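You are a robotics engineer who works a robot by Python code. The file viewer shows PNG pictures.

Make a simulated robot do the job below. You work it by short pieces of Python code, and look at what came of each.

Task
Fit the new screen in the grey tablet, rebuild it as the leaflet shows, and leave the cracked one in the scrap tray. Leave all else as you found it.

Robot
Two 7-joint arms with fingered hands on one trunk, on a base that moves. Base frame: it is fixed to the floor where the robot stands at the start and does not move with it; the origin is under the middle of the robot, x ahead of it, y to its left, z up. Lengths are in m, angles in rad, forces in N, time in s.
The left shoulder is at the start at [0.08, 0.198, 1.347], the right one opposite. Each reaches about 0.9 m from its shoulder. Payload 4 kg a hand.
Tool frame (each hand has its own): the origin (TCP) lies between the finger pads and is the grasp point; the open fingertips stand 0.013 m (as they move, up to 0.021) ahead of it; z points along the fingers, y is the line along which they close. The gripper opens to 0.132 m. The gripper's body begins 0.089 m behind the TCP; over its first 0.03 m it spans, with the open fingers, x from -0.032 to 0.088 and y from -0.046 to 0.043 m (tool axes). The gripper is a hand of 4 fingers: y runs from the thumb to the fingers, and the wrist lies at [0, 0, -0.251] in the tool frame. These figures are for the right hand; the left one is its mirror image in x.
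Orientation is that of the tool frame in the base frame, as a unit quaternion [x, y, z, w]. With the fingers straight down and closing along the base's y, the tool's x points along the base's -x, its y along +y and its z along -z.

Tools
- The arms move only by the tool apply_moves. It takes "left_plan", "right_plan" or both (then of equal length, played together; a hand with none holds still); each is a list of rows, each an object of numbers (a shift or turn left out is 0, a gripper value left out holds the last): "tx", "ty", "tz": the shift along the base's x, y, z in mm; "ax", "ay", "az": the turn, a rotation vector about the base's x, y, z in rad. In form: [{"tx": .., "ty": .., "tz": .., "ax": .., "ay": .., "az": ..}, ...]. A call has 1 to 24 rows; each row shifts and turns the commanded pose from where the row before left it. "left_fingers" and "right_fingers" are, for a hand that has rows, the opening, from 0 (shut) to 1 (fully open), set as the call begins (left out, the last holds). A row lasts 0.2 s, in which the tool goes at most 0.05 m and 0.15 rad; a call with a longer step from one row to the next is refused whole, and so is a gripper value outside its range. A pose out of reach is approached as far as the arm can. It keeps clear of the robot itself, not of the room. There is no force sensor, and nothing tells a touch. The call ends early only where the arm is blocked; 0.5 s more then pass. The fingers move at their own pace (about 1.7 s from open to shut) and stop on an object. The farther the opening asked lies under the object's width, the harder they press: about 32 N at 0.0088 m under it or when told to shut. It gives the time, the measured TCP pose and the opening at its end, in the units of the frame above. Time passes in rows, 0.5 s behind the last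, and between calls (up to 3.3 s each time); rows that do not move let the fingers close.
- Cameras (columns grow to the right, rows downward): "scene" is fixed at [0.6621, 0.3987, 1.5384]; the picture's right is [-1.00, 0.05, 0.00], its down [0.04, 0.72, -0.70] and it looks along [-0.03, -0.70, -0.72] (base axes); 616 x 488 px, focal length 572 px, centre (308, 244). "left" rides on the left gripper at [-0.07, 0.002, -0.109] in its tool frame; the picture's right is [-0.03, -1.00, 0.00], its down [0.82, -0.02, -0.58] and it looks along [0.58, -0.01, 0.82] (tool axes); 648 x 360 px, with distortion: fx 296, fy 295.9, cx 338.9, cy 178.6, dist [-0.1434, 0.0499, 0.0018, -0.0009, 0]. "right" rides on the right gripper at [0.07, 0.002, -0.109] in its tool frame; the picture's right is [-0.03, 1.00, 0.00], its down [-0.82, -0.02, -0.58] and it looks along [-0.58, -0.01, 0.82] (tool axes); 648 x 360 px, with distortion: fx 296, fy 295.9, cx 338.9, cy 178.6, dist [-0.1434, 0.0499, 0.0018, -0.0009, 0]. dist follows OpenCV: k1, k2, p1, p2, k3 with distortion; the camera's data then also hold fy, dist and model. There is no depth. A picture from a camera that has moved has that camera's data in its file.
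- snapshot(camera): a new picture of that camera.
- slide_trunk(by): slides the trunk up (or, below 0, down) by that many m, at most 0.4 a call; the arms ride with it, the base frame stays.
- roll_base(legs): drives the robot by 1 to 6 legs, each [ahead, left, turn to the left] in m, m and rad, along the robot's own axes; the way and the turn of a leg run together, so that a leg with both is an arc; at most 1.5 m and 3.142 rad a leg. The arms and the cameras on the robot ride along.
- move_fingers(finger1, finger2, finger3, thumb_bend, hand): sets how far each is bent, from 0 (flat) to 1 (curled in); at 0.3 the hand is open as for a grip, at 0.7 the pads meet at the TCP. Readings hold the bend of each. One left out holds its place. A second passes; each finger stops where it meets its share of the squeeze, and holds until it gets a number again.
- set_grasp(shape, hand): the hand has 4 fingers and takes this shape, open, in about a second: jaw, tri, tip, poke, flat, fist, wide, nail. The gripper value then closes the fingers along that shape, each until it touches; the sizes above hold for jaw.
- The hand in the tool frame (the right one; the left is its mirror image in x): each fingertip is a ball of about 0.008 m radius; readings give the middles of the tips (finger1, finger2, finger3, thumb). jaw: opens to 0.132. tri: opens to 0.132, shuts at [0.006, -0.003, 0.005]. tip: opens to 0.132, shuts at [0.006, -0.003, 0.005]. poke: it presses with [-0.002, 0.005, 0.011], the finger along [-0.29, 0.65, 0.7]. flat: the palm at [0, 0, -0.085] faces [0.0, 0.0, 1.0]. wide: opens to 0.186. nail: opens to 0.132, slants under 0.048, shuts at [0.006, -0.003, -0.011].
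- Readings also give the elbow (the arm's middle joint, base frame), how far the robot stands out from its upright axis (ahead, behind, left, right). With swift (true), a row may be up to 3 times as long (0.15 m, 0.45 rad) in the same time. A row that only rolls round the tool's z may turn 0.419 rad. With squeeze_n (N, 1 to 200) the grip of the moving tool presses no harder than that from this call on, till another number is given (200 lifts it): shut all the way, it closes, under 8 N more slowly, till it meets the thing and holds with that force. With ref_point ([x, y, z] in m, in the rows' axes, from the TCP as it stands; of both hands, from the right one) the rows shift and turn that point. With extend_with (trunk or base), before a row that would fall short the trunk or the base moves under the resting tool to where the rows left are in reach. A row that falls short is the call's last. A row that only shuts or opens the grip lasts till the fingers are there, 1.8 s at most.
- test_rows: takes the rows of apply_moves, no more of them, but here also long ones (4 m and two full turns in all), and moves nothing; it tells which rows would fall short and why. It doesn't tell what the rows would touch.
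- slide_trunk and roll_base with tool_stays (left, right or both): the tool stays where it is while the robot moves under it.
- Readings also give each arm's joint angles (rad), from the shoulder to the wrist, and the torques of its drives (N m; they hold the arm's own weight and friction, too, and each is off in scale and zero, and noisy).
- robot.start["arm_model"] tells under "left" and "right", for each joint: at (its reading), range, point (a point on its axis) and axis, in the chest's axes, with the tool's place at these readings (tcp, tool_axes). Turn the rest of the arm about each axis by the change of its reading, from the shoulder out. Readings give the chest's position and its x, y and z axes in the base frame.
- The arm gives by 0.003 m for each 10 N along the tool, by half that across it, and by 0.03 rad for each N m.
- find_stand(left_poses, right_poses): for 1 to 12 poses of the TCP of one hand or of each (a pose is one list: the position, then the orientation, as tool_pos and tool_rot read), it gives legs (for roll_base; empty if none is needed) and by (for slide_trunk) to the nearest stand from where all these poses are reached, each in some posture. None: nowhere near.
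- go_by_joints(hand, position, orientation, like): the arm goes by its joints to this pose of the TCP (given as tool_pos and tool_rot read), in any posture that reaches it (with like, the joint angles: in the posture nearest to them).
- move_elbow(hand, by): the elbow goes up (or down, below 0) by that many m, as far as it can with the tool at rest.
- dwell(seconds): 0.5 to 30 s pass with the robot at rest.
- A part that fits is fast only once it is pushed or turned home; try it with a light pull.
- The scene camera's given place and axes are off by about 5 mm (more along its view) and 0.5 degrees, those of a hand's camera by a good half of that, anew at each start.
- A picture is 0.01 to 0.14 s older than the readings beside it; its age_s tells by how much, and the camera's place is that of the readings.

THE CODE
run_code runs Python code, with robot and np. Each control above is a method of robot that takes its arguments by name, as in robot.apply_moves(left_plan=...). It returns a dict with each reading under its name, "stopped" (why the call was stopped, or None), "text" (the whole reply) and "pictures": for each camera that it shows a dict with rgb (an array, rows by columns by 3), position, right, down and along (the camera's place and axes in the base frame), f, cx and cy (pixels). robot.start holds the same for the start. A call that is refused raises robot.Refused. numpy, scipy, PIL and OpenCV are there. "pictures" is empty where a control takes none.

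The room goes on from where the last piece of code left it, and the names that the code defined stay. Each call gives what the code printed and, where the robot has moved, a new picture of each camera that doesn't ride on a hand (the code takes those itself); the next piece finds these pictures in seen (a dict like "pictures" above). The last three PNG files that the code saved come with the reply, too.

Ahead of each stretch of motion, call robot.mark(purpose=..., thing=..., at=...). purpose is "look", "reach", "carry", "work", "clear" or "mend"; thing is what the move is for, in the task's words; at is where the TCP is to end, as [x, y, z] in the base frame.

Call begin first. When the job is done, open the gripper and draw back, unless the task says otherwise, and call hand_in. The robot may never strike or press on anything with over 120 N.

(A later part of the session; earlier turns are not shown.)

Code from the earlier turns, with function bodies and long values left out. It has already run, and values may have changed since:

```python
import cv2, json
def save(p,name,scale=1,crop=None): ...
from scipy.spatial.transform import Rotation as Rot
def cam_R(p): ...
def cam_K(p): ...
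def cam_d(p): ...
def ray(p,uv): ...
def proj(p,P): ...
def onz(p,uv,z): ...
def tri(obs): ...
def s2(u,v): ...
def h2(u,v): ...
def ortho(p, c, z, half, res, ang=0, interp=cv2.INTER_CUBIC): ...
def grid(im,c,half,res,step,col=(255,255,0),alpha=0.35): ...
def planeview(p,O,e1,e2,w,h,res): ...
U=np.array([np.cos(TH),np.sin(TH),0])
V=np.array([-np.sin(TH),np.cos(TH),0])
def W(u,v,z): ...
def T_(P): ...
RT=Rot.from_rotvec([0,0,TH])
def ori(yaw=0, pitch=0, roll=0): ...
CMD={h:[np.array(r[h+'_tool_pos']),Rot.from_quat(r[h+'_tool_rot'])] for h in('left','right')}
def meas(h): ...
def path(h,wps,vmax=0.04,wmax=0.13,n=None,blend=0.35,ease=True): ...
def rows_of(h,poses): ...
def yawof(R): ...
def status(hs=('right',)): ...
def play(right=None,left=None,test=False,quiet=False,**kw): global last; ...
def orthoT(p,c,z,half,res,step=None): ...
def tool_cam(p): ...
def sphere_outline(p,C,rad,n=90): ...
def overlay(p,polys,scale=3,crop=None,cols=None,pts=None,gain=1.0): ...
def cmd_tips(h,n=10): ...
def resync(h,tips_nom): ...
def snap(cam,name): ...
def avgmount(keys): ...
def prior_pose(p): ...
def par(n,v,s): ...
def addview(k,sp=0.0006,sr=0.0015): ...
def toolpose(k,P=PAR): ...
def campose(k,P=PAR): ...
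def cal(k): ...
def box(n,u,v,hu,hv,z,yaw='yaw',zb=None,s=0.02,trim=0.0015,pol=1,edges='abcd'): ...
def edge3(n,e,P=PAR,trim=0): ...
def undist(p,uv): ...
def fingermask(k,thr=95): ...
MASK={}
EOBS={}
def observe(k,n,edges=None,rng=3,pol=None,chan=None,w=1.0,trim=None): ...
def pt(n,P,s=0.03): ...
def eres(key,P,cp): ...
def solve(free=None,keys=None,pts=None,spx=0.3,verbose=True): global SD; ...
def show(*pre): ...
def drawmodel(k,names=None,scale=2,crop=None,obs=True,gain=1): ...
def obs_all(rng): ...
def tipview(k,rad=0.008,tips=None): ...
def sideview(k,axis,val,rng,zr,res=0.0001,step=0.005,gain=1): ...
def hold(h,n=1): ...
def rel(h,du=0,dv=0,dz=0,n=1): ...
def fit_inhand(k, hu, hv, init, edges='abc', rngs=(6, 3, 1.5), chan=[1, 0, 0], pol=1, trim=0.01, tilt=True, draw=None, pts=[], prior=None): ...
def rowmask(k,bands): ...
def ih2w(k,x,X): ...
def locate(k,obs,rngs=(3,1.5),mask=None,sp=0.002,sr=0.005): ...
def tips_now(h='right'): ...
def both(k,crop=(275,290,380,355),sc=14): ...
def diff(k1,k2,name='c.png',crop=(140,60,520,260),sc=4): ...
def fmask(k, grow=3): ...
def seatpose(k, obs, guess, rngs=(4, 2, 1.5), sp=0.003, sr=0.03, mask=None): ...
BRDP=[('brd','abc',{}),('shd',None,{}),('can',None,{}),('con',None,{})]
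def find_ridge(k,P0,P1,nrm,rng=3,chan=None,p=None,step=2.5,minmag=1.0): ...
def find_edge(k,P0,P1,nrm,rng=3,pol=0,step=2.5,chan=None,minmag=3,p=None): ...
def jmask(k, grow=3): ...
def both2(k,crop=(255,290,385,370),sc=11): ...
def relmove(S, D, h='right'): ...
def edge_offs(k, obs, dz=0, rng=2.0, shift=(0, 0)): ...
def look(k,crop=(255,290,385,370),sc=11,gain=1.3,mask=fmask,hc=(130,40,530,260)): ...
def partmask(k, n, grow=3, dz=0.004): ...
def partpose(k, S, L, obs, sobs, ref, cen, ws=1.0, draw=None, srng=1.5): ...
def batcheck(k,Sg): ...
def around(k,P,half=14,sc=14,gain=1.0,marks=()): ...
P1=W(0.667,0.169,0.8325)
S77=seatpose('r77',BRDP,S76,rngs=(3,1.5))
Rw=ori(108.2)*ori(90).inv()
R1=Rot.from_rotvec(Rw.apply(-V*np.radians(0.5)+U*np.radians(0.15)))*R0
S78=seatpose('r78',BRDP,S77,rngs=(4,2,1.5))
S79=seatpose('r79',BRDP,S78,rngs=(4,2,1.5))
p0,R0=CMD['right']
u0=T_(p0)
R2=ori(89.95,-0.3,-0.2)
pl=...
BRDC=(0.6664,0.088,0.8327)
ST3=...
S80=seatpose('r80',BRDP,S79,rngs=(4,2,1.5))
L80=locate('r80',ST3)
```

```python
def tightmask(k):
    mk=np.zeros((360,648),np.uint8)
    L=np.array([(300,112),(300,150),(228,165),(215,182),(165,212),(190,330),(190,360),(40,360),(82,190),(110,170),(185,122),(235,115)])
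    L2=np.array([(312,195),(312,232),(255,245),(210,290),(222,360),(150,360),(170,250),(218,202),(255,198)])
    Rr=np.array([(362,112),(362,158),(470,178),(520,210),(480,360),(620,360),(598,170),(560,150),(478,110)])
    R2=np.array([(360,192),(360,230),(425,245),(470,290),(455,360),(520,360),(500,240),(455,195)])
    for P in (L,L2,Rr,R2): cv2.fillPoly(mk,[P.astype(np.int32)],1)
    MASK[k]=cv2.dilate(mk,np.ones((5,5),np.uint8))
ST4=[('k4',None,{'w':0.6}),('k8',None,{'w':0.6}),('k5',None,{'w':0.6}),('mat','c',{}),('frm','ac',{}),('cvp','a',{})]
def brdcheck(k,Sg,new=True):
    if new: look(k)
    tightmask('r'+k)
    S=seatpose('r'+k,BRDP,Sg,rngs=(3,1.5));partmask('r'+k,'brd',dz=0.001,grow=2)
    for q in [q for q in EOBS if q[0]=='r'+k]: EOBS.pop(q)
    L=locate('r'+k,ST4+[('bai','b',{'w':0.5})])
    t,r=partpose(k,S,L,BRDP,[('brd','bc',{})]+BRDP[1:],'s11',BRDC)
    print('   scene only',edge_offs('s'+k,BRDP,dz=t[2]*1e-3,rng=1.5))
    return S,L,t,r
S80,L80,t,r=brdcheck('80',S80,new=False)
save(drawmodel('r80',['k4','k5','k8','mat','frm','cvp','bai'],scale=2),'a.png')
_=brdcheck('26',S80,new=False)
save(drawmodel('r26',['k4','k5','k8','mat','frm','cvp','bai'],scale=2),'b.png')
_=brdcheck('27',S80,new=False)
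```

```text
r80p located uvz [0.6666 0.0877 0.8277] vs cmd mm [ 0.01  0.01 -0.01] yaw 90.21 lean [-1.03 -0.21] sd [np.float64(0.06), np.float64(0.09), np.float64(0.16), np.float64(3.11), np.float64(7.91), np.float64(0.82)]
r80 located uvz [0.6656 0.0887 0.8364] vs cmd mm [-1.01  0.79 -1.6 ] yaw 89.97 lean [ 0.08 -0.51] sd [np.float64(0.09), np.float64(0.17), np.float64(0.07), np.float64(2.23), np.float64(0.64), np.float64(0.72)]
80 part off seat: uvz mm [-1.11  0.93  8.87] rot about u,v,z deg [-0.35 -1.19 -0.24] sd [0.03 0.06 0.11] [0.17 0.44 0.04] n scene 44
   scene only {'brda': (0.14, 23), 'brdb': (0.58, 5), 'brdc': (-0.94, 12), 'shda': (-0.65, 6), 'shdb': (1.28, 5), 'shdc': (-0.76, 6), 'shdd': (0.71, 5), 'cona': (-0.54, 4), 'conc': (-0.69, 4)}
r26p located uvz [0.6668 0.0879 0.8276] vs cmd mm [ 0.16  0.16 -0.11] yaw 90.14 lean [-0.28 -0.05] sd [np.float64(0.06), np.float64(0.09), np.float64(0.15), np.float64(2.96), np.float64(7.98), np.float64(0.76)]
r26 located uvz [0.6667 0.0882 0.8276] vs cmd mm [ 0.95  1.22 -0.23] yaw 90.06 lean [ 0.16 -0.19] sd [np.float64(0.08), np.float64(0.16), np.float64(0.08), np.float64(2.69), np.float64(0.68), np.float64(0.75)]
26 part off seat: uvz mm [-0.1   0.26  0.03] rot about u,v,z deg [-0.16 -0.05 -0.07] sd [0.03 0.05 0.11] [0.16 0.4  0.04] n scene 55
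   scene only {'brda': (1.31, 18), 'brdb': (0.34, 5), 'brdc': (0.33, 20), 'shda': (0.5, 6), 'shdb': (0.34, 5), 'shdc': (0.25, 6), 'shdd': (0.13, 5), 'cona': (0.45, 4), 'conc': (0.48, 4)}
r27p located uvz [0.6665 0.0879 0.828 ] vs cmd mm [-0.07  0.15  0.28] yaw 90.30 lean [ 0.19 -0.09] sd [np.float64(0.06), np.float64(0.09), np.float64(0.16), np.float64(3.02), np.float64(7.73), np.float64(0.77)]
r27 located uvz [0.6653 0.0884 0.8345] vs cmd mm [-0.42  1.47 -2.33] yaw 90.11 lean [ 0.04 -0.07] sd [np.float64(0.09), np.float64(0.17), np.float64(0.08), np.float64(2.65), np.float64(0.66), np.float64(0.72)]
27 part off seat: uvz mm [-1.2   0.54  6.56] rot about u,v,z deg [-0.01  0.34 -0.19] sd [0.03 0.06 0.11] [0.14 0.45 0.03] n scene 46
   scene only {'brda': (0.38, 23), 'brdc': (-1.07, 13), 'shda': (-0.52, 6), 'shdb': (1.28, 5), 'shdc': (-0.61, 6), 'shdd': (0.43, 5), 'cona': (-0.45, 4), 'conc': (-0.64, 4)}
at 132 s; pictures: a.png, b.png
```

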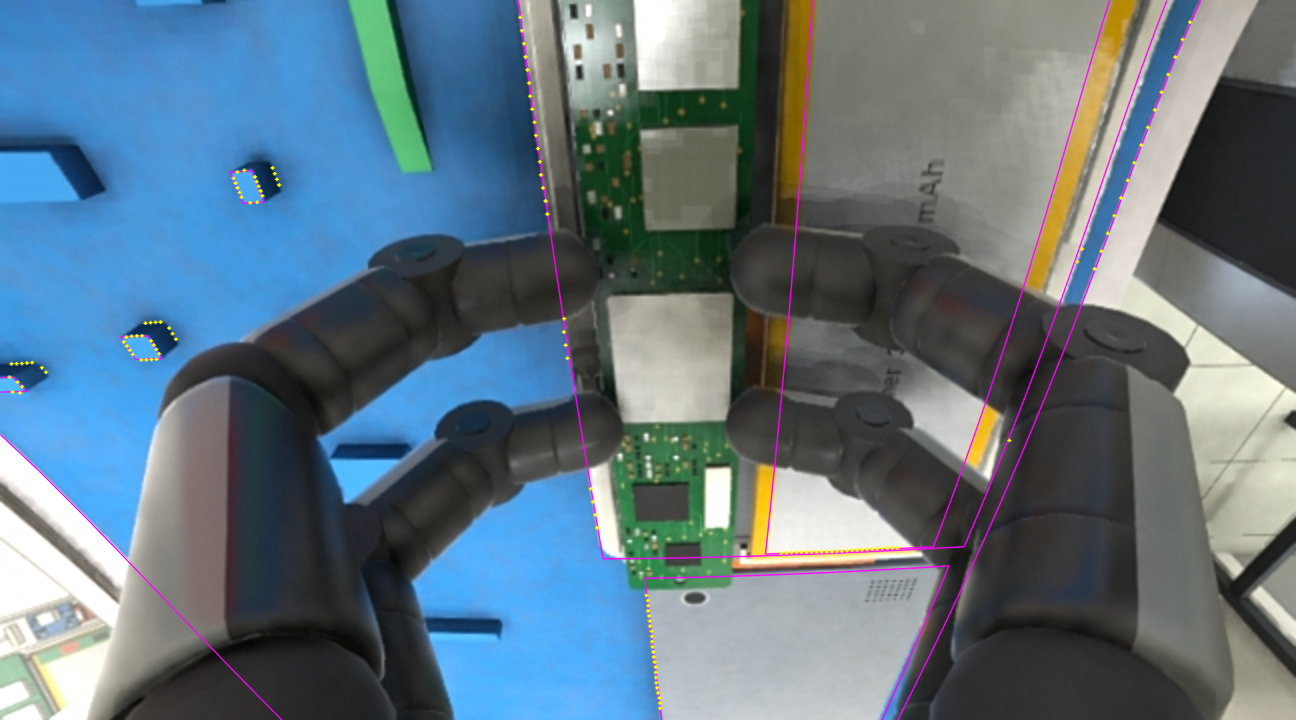

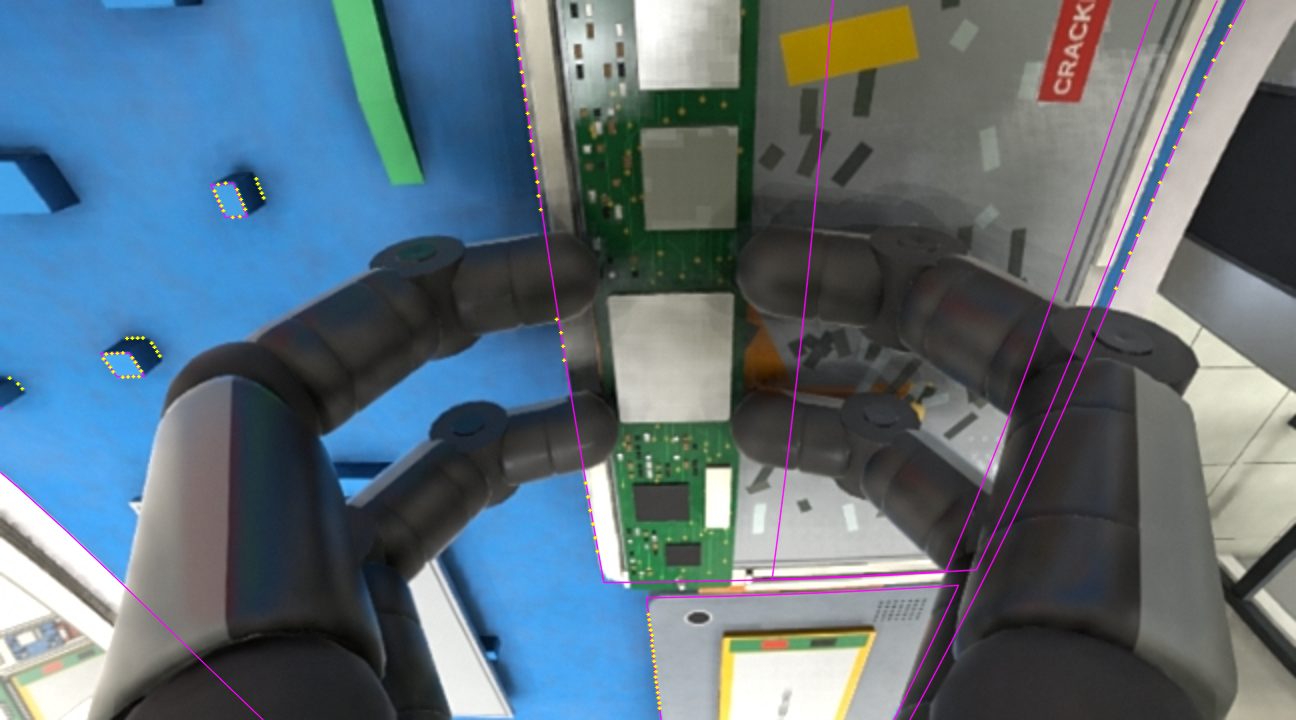

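```python
p0,R0=CMD['right']
R2=ori(90.15,-2.3,0.0)
q=p0+W(0.0006,-0.0006,0)
play([(q+[0,0,-0.001],ori(90.1,-1.3,-0.1)),(q+[0,0,-0.0025],R2),(q+[0,0,-0.0038],R2)])
S81,L81,t,r=brdcheck('81',S80)
```

```text
right uvz [0.6674 0.0882 0.833 ] err mm [ 0.219   0.8977 -1.2   ] yaw 90.14 lean [-2.23  0.03] rot err [ 0.03 -0.07 -0.01] w 0.0218 bend [0.69, 0.69, 0.69, 0.52]
   q [-0.309, -0.182, 0.663, 1.306, 2.313, 2.3, -0.534] tau [0.03, 13.44, 15.0, 5.36, 0.12, -0.1, 0.1] elbow [ 0.3822 -0.0048  1.0532]
   t 133.2 stopped None
r81p located uvz [0.6667 0.0877 0.828 ] vs cmd mm [ 0.13 -0.03  0.27] yaw 90.10 lean [-0.07 -0.11] sd [np.float64(0.06), np.float64(0.09), np.float64(0.17), np.float64(3.14), np.float64(7.9), np.float64(0.85)]
r81 located uvz [0.6669 0.0885 0.8327] vs cmd mm [-0.35  1.18 -1.48] yaw 89.93 lean [-2.05 -0.21] sd [np.float64(0.08), np.float64(0.16), np.float64(0.07), np.float64(2.24), np.float64(0.71), np.float64(0.71)]
81 part off seat: uvz mm [0.28 0.83 4.76] rot about u,v,z deg [-0.08  3.12 -0.19] sd [0.03 0.07 0.12] [0.17 0.45 0.04] n scene 52
   scene only {'brda': (0.97, 22), 'brdc': (0.6, 22), 'shda': (0.93, 6), 'shdb': (1.11, 5), 'shdc': (0.69, 4), 'shdd': (0.68, 5), 'cona': (1.19, 4), 'conc': (1.18, 4)}
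at 133 s; pictures: scene, a.png, b.png
```

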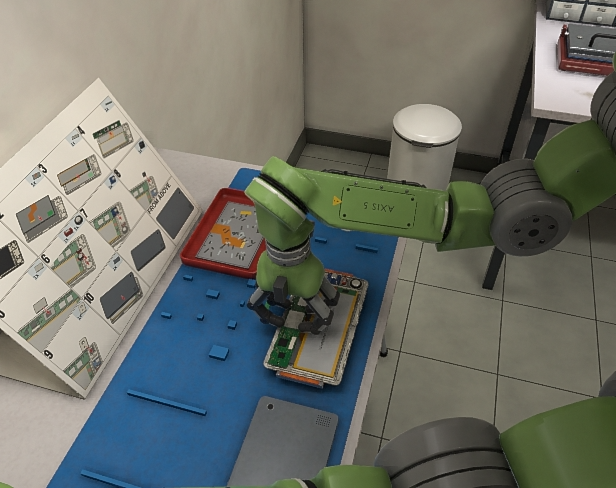

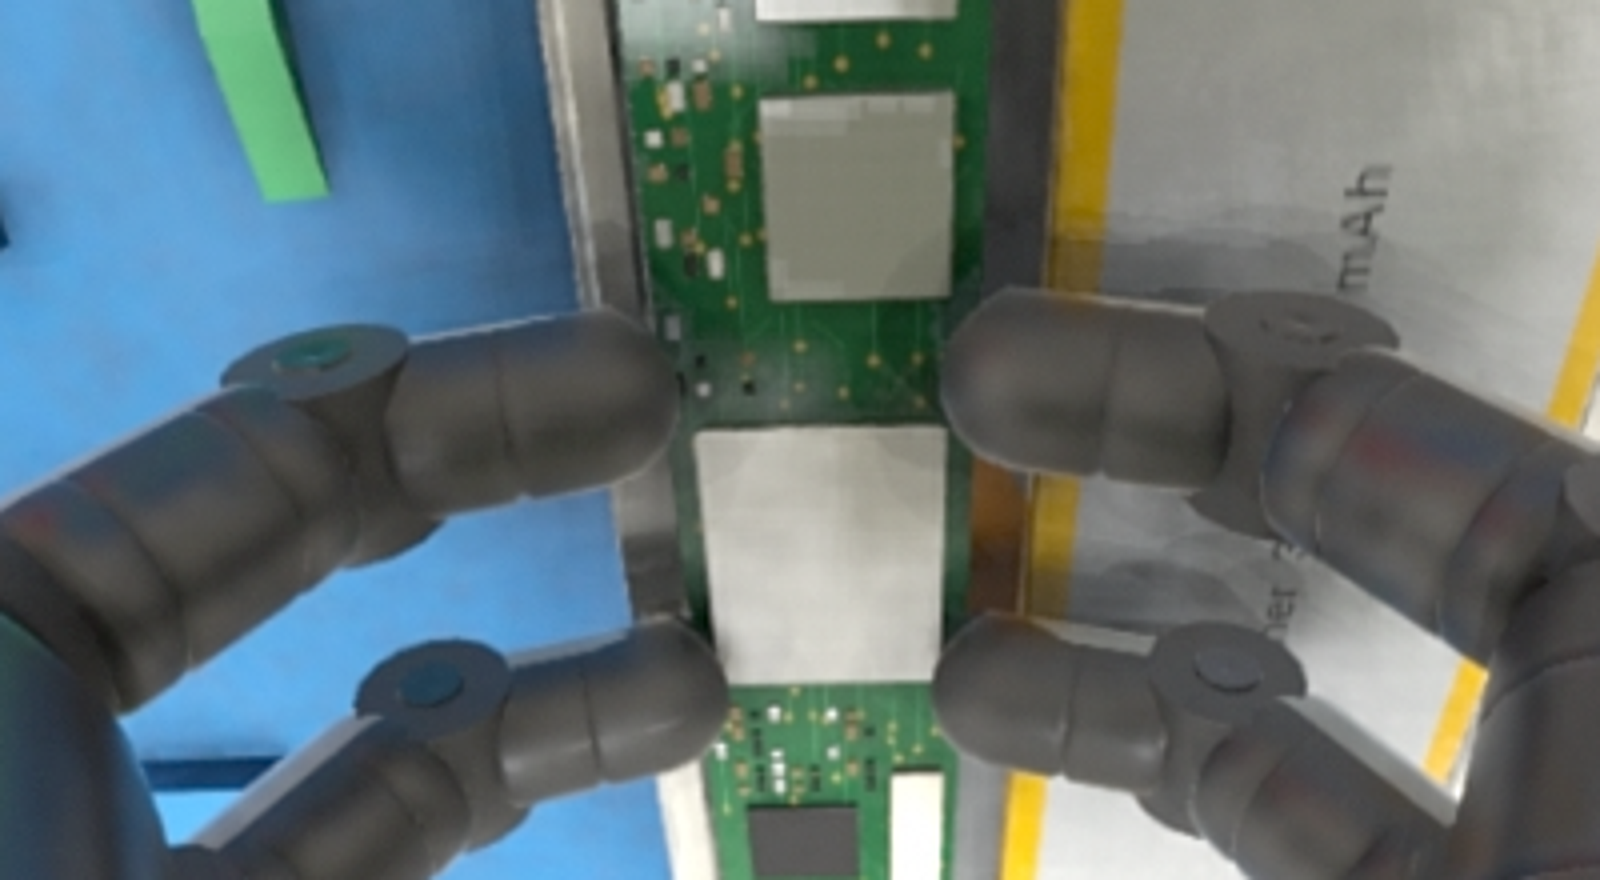

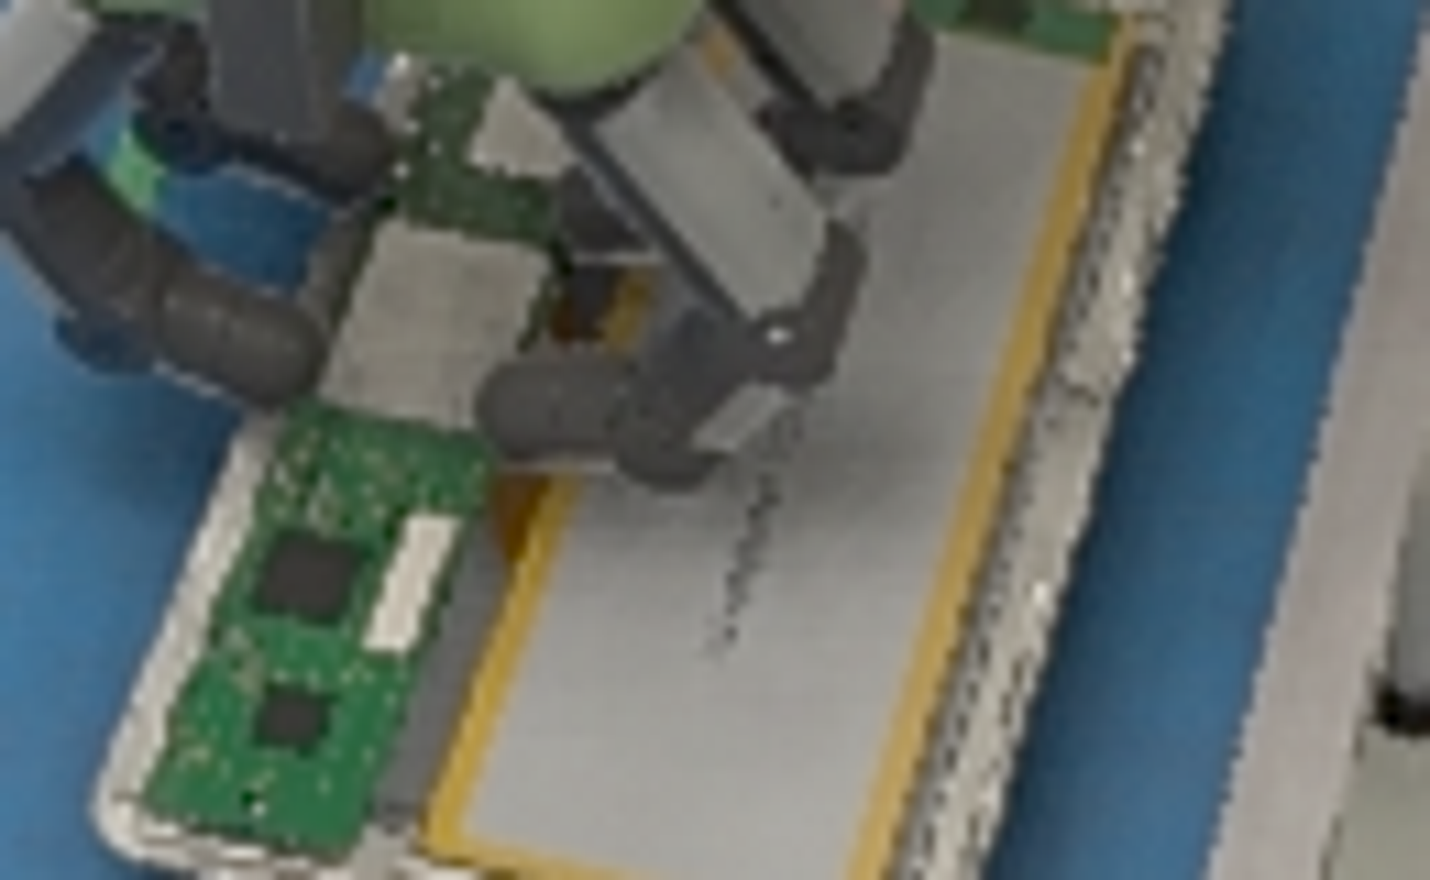

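```python
p0,R0=CMD['right']
q=p0+W(-0.0004,-0.0009,0)
play([(q,R0),(q+[0,0,-0.001],R0),(q+[0,0,-0.0022],R0)])
S82,L82,t,r=brdcheck('82',S81)
save(np.hstack([around('r82',P1+[0,0,0.002],sc=20),around('s82',P1,half=7,sc=40)]),'c.png')
```

```text
right uvz [0.666  0.0857 0.831 ] err mm [-0.8338 -0.7201 -1.    ] yaw 90.14 lean [-2.23  0.03] rot err [ 0.03 -0.07 -0.01] w 0.0218 bend [0.69, 0.69, 0.69, 0.52]
   q [-0.305, -0.182, 0.656, 1.307, 2.32, 2.29, -0.531] tau [-0.26, 13.61, 14.85, 4.97, 0.2, -0.12, 0.04] elbow [ 0.3821 -0.0034  1.0496]
   t 134.1 stopped None
r82p located uvz [0.6667 0.0877 0.8279] vs cmd mm [-0.07 -0.01 -0.1 ] yaw 90.05 lean [-0.76 -0.23] sd [np.float64(0.07), np.float64(0.09), np.float64(0.16), np.float64(3.22), np.float64(9.64), np.float64(0.8)]
r82 located uvz [0.6664 0.0871 0.8305] vs cmd mm [-0.38  0.75 -1.55] yaw 89.93 lean [-1.97 -0.28] sd [np.float64(0.08), np.float64(0.15), np.float64(0.07), np.float64(2.11), np.float64(0.69), np.float64(0.7)]
82 part off seat: uvz mm [-0.16 -0.65  2.68] rot about u,v,z deg [-0.63  2.69 -0.12] sd [0.03 0.06 0.1 ] [0.14 0.37 0.04] n scene 55
   scene only {'brda': (1.39, 21), 'brdb': (1.55, 5), 'brdc': (0.2, 21), 'shda': (0.38, 6), 'shdb': (-0.11, 5), 'shdc': (0.33, 4), 'shdd': (-0.53, 5), 'cona': (0.7, 4), 'conc': (0.67, 4)}
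at 134 s; pictures: scene, a.png, b.png, c.png
```

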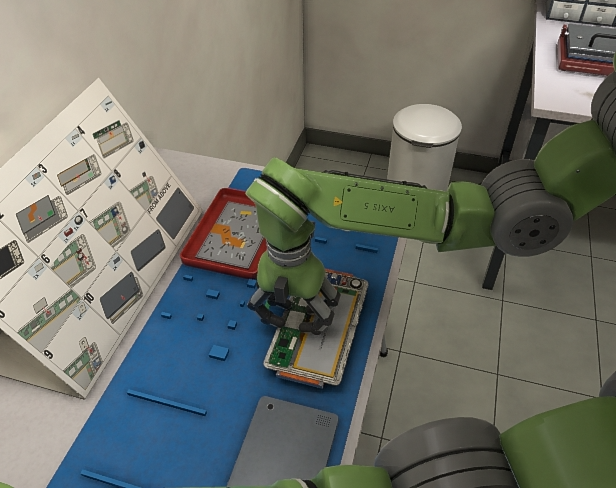

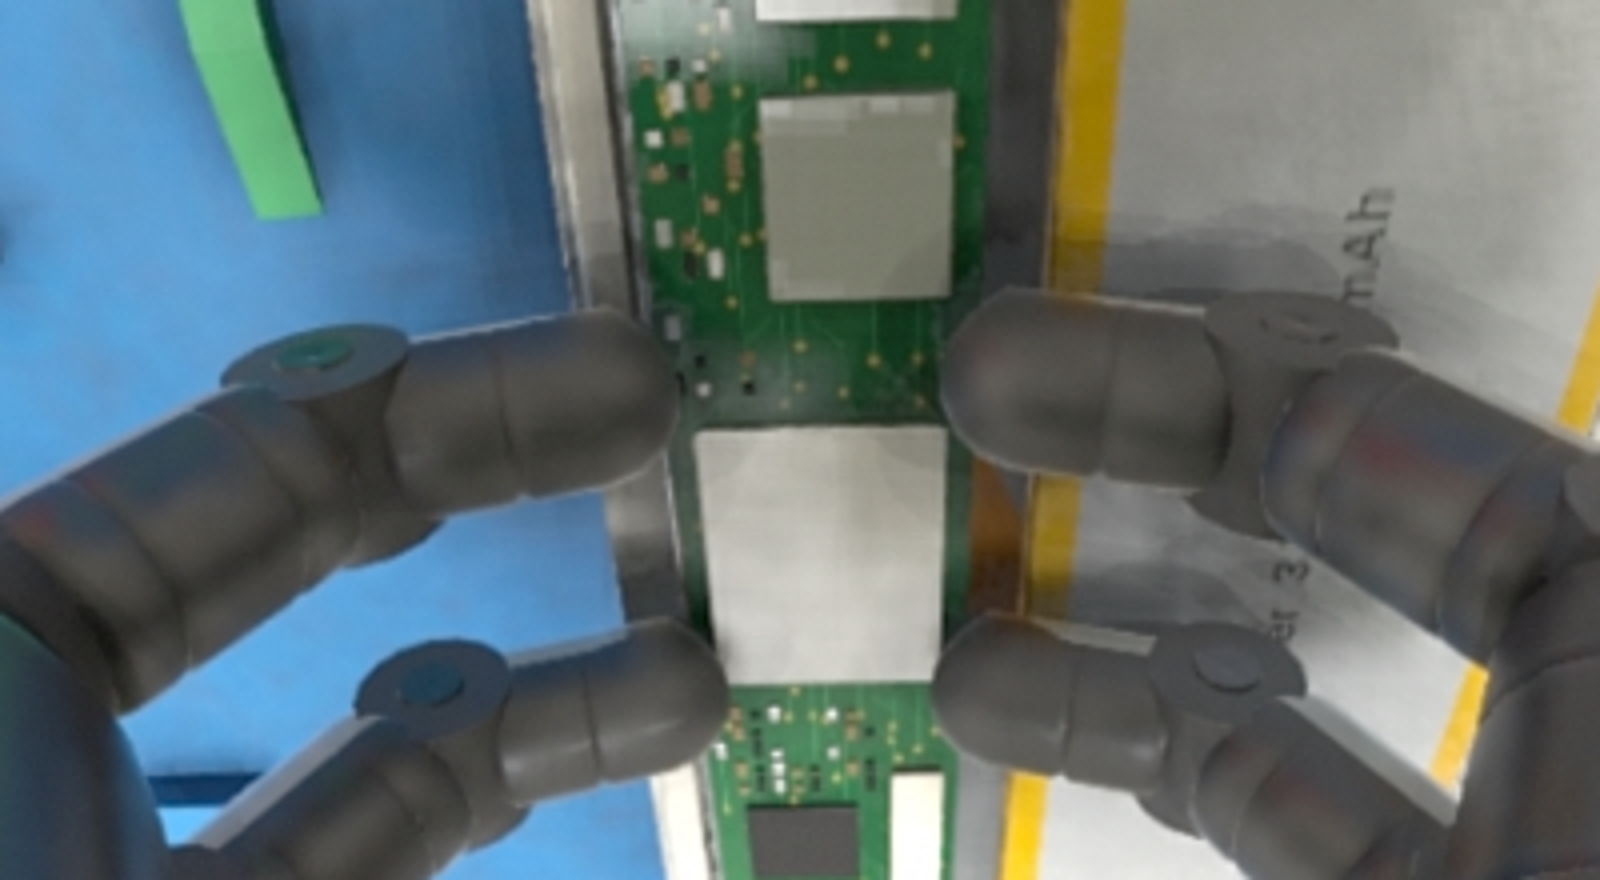

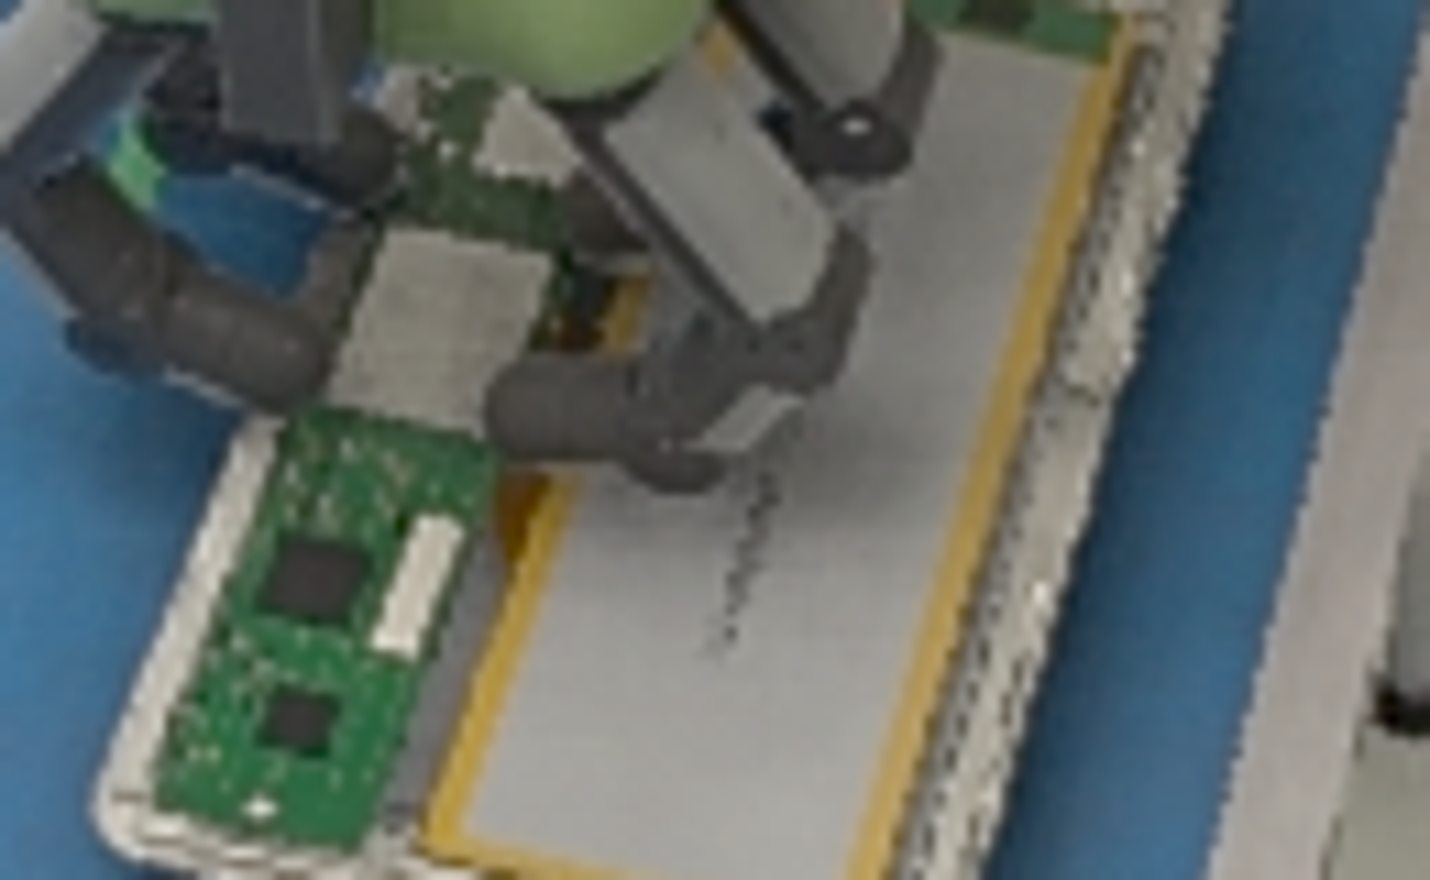

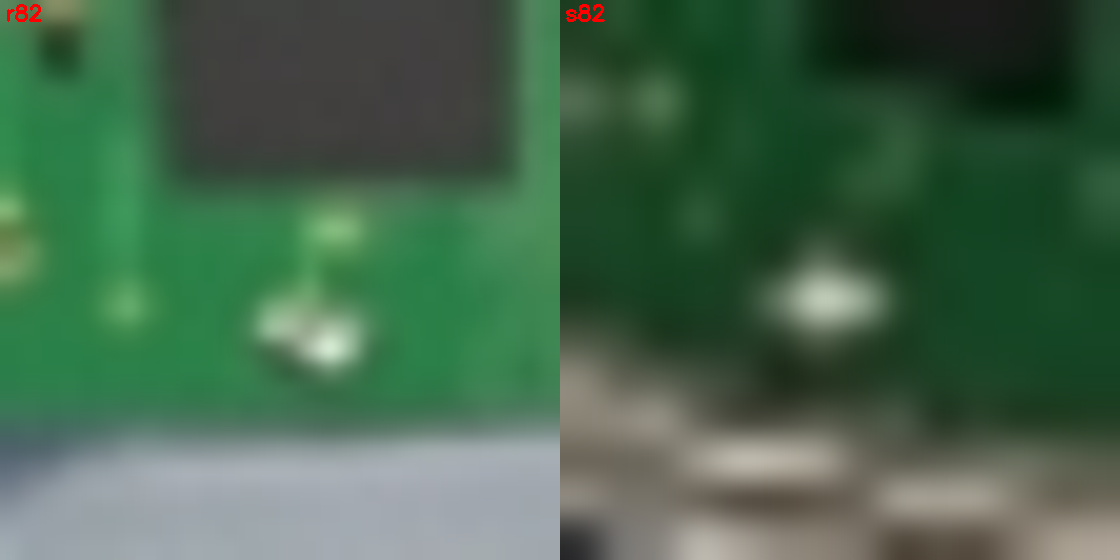

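```python
p0,R0=CMD['right']
q=p0+W(-0.0002,0.0003,0)
play([(q+[0,0,-0.0007],R0),(q+[0,0,-0.0018],R0)])
S83,L83,t,r=brdcheck('83',S82)
save(np.hstack([around('r83',P1+[0,0,0.002],sc=20),around('s83',P1,half=7,sc=40)]),'c.png')
print(tips_now()*1000)
```

```text
right uvz [0.6656 0.0859 0.8306] err mm [-1.0158 -0.8355  0.4   ] yaw 90.14 lean [-2.23  0.03] rot err [ 0.03 -0.07 -0.01] w 0.0218 bend [0.69, 0.69, 0.69, 0.52]
   q [-0.307, -0.182, 0.654, 1.309, 2.321, 2.288, -0.529] tau [-0.27, 10.94, 12.72, 4.53, 0.13, 0.23, -0.03] elbow [ 0.3821 -0.0034  1.0496]
   t 134.7 stopped None
r83p located uvz [0.6666 0.0878 0.8277] vs cmd mm [-0.08  0.12 -0.17] yaw 90.02 lean [-0.03  0.06] sd [np.float64(0.07), np.float64(0.09), np.float64(0.16), np.float64(3.11), np.float64(8.95), np.float64(0.77)]
r83 located uvz [0.6662 0.0874 0.8301] vs cmd mm [-0.39  0.68 -0.1 ] yaw 89.98 lean [-1.95 -0.22] sd [np.float64(0.08), np.float64(0.14), np.float64(0.07), np.float64(1.89), np.float64(0.68), np.float64(0.68)]
83 part off seat: uvz mm [-0.22 -0.42  2.39] rot about u,v,z deg [-0.64  3.15 -0.05] sd [0.03 0.06 0.11] [0.13 0.36 0.04] n scene 50
   scene only {'brda': (1.36, 22), 'brdb': (0.95, 5), 'brdc': (0.16, 18), 'shda': (0.3, 6), 'shdb': (-0.03, 5), 'shdc': (0.31, 4), 'shdd': (-0.21, 5), 'cona': (0.58, 4), 'conc': (0.57, 4)}
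[[ 18.042   19.7279 -10.2184]
 [-17.9576  18.7236 -10.255 ]
 [-18.0384 -18.3428  -9.3418]
 [ 17.97   -19.4236 -10.1896]]
at 135 s; pictures: scene, a.png, b.png, c.png
```

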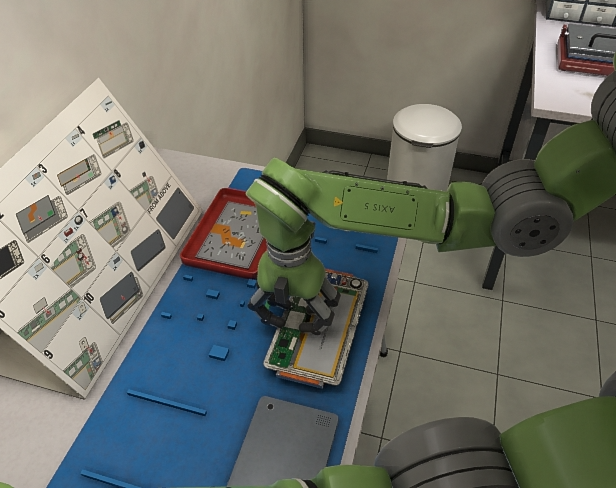

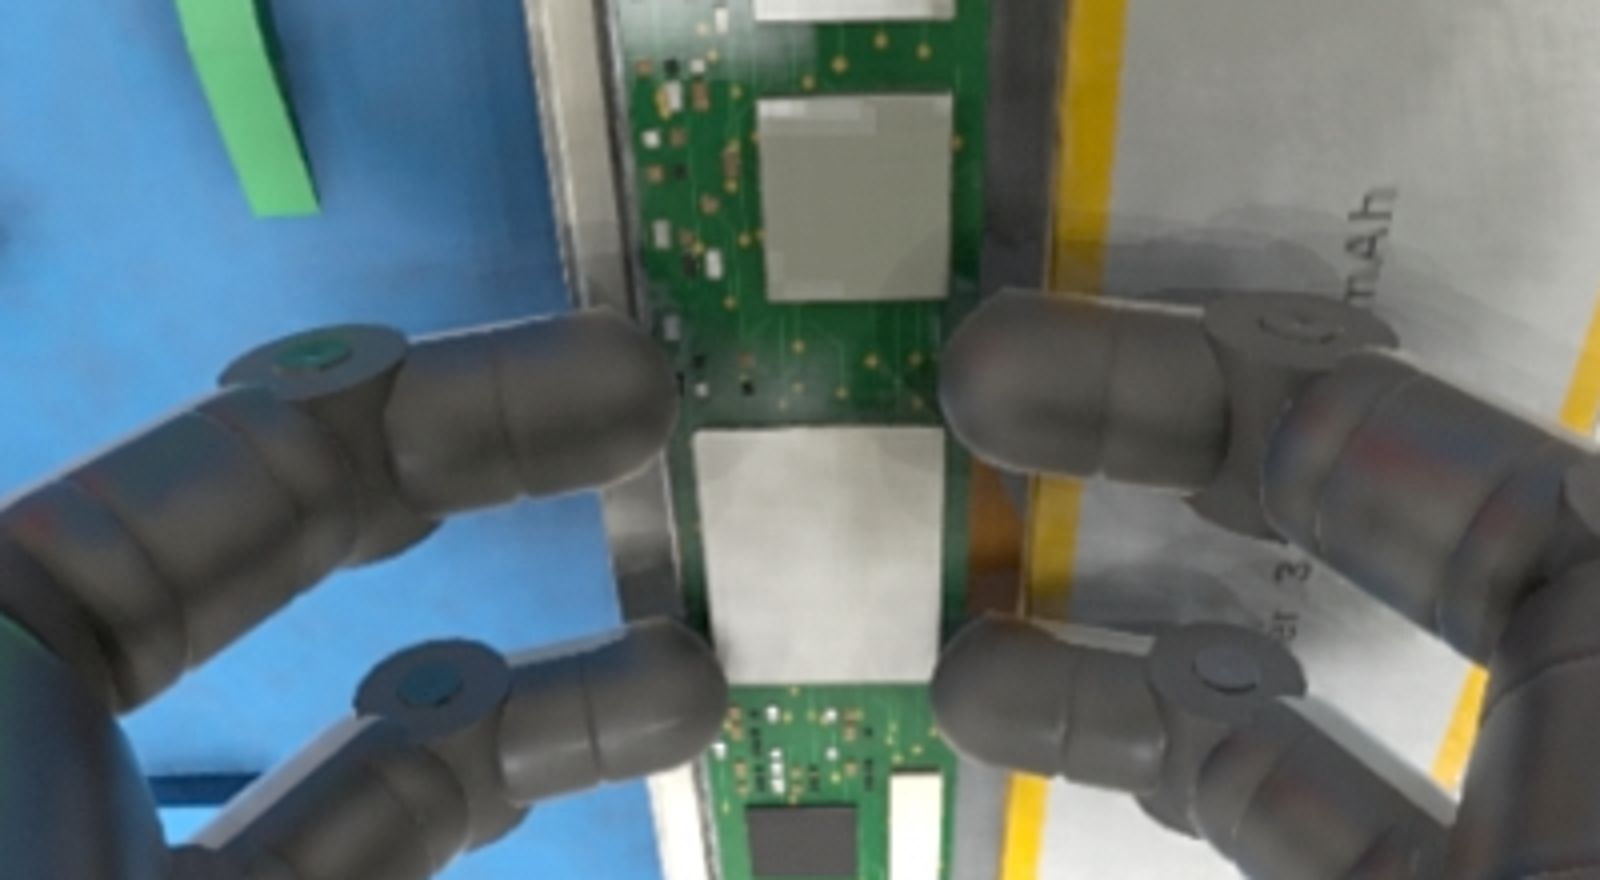

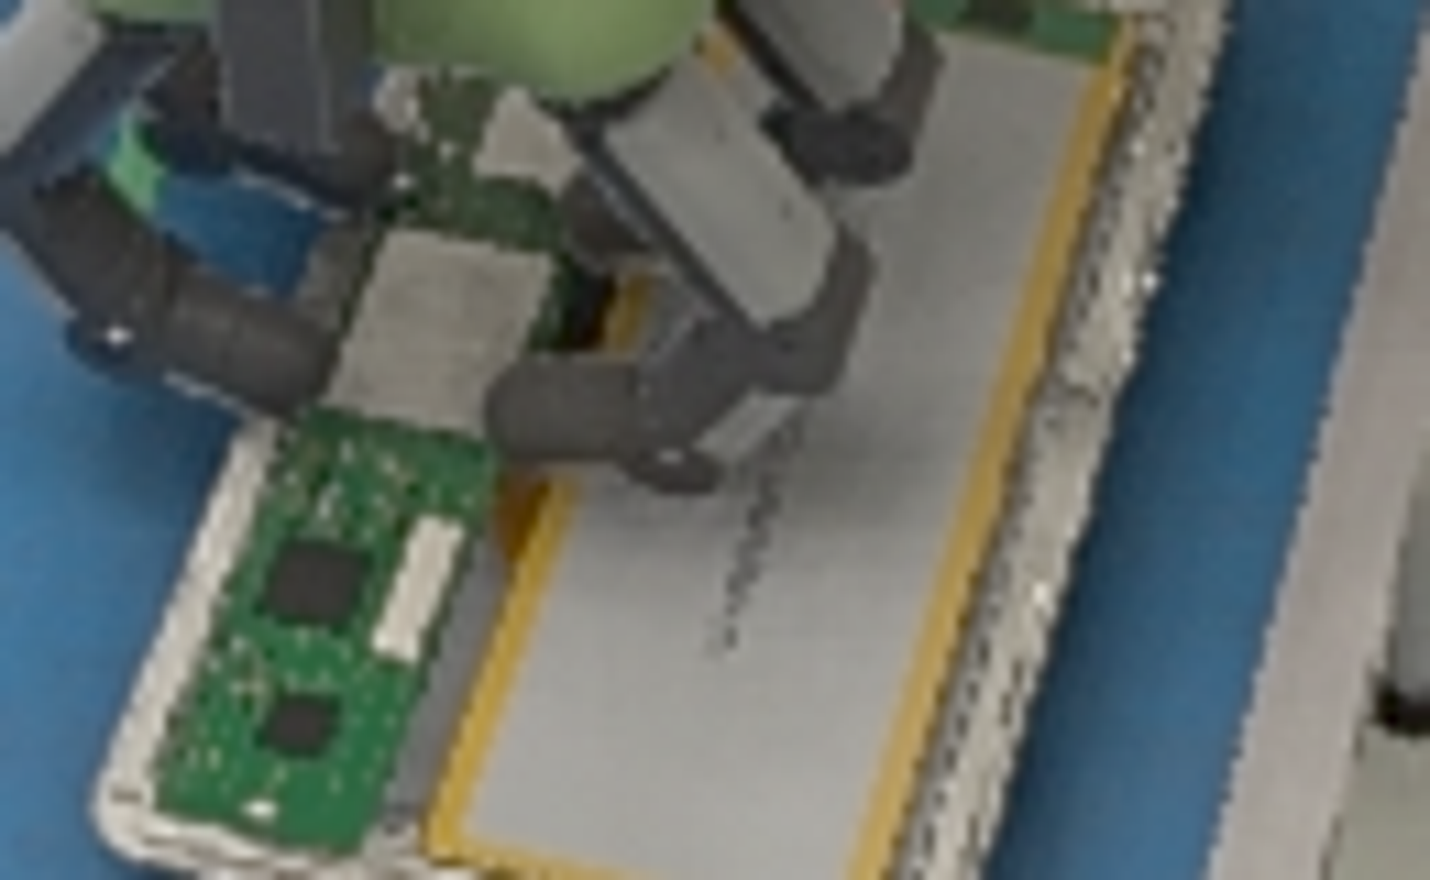

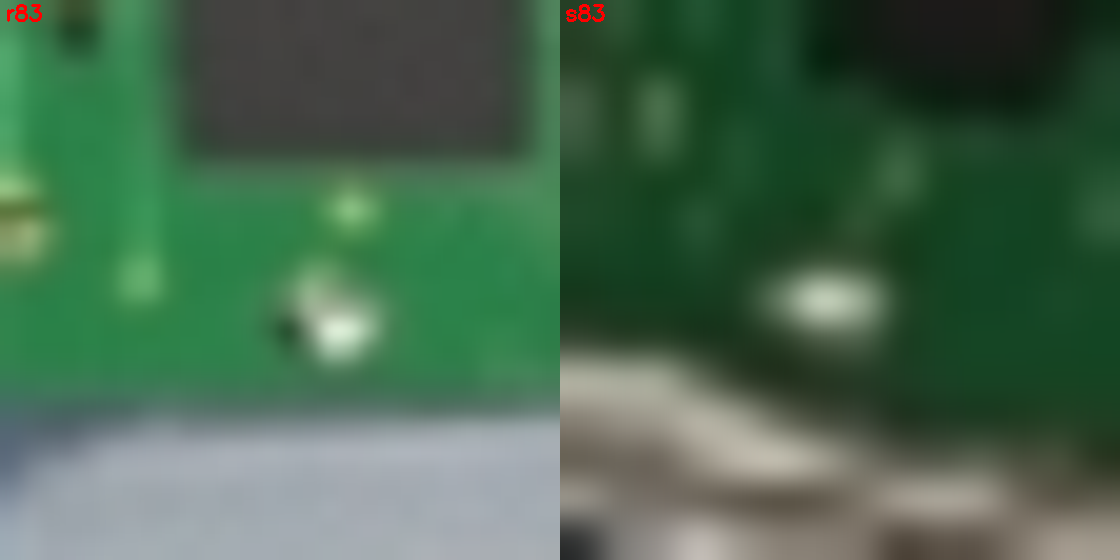

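```python
p0,R0=CMD['right']
R3=ori(90.1,0,0)
play([(p0+[0,0,0.0012],R0),(p0+[0,0,0.0015],R0),(p0+[0,0,0.006],ori(90.1,-1.5,0)),(p0+[0,0,0.012],R3)],right_fingers=0.22)
S84,L84,t,r=brdcheck('84',(S83[0]+[0,0,0.0125],ori(90.1)))
save(np.hstack([around('r84',P1+[0,0,0.002],sc=20),around('s84',P1,half=7,sc=40)]),'c.png')
print(tips_now()*1000)
```

```text
right uvz [0.6674 0.0868 0.841 ] err mm [ 0.7743  0.1056 -1.2   ] yaw 90.14 lean [-0.04 -0.25] rot err [-0.25  0.04  0.04] w 0.0276 bend [0.66, 0.66, 0.67, 0.49]
   q [-0.318, -0.218, 0.677, 1.358, 2.306, 2.286, -0.522] tau [0.39, 13.21, 14.8, 4.78, -0.14, -0.01, 0.1] elbow [ 0.3735 -0.0065  1.0557]
   t 135.7 stopped None
r84p located uvz [0.6662 0.0879 0.8397] vs cmd mm [-0.37  0.13 -0.47] yaw 90.36 lean [-0.81  0.14] sd [np.float64(0.15), np.float64(0.2), np.float64(0.37), np.float64(6.67), np.float64(15.1), np.float64(1.63)]
r84 located uvz [0.6663 0.0877 0.8402] vs cmd mm [-0.35  1.02 -2.  ] yaw 89.95 lean [ 0.3  -0.63] sd [np.float64(0.08), np.float64(0.17), np.float64(0.07), np.float64(2.14), np.float64(0.66), np.float64(0.67)]
84 part off seat: uvz mm [ 0.2  -0.11  0.04] rot about u,v,z deg [-0.42 -0.77 -0.27] sd [0.07 0.13 0.22] [0.33 0.95 0.08] n scene 40
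   scene only {'brda': (0.71, 18), 'brdb': (0.38, 5), 'brdc': (0.93, 8), 'shda': (-1.14, 6), 'shdb': (2.09, 3), 'shdc': (-0.88, 5), 'cona': (-1.09, 4), 'conc': (-1.25, 3)}
[[ 17.9841  23.6513  -9.2   ]
 [-18.0053  23.6263 -10.2   ]
 [-18.1158 -21.3114  -9.2   ]
 [ 18.0516 -22.3004 -10.2   ]]
at 136 s; pictures: scene, a.png, b.png, c.png
```

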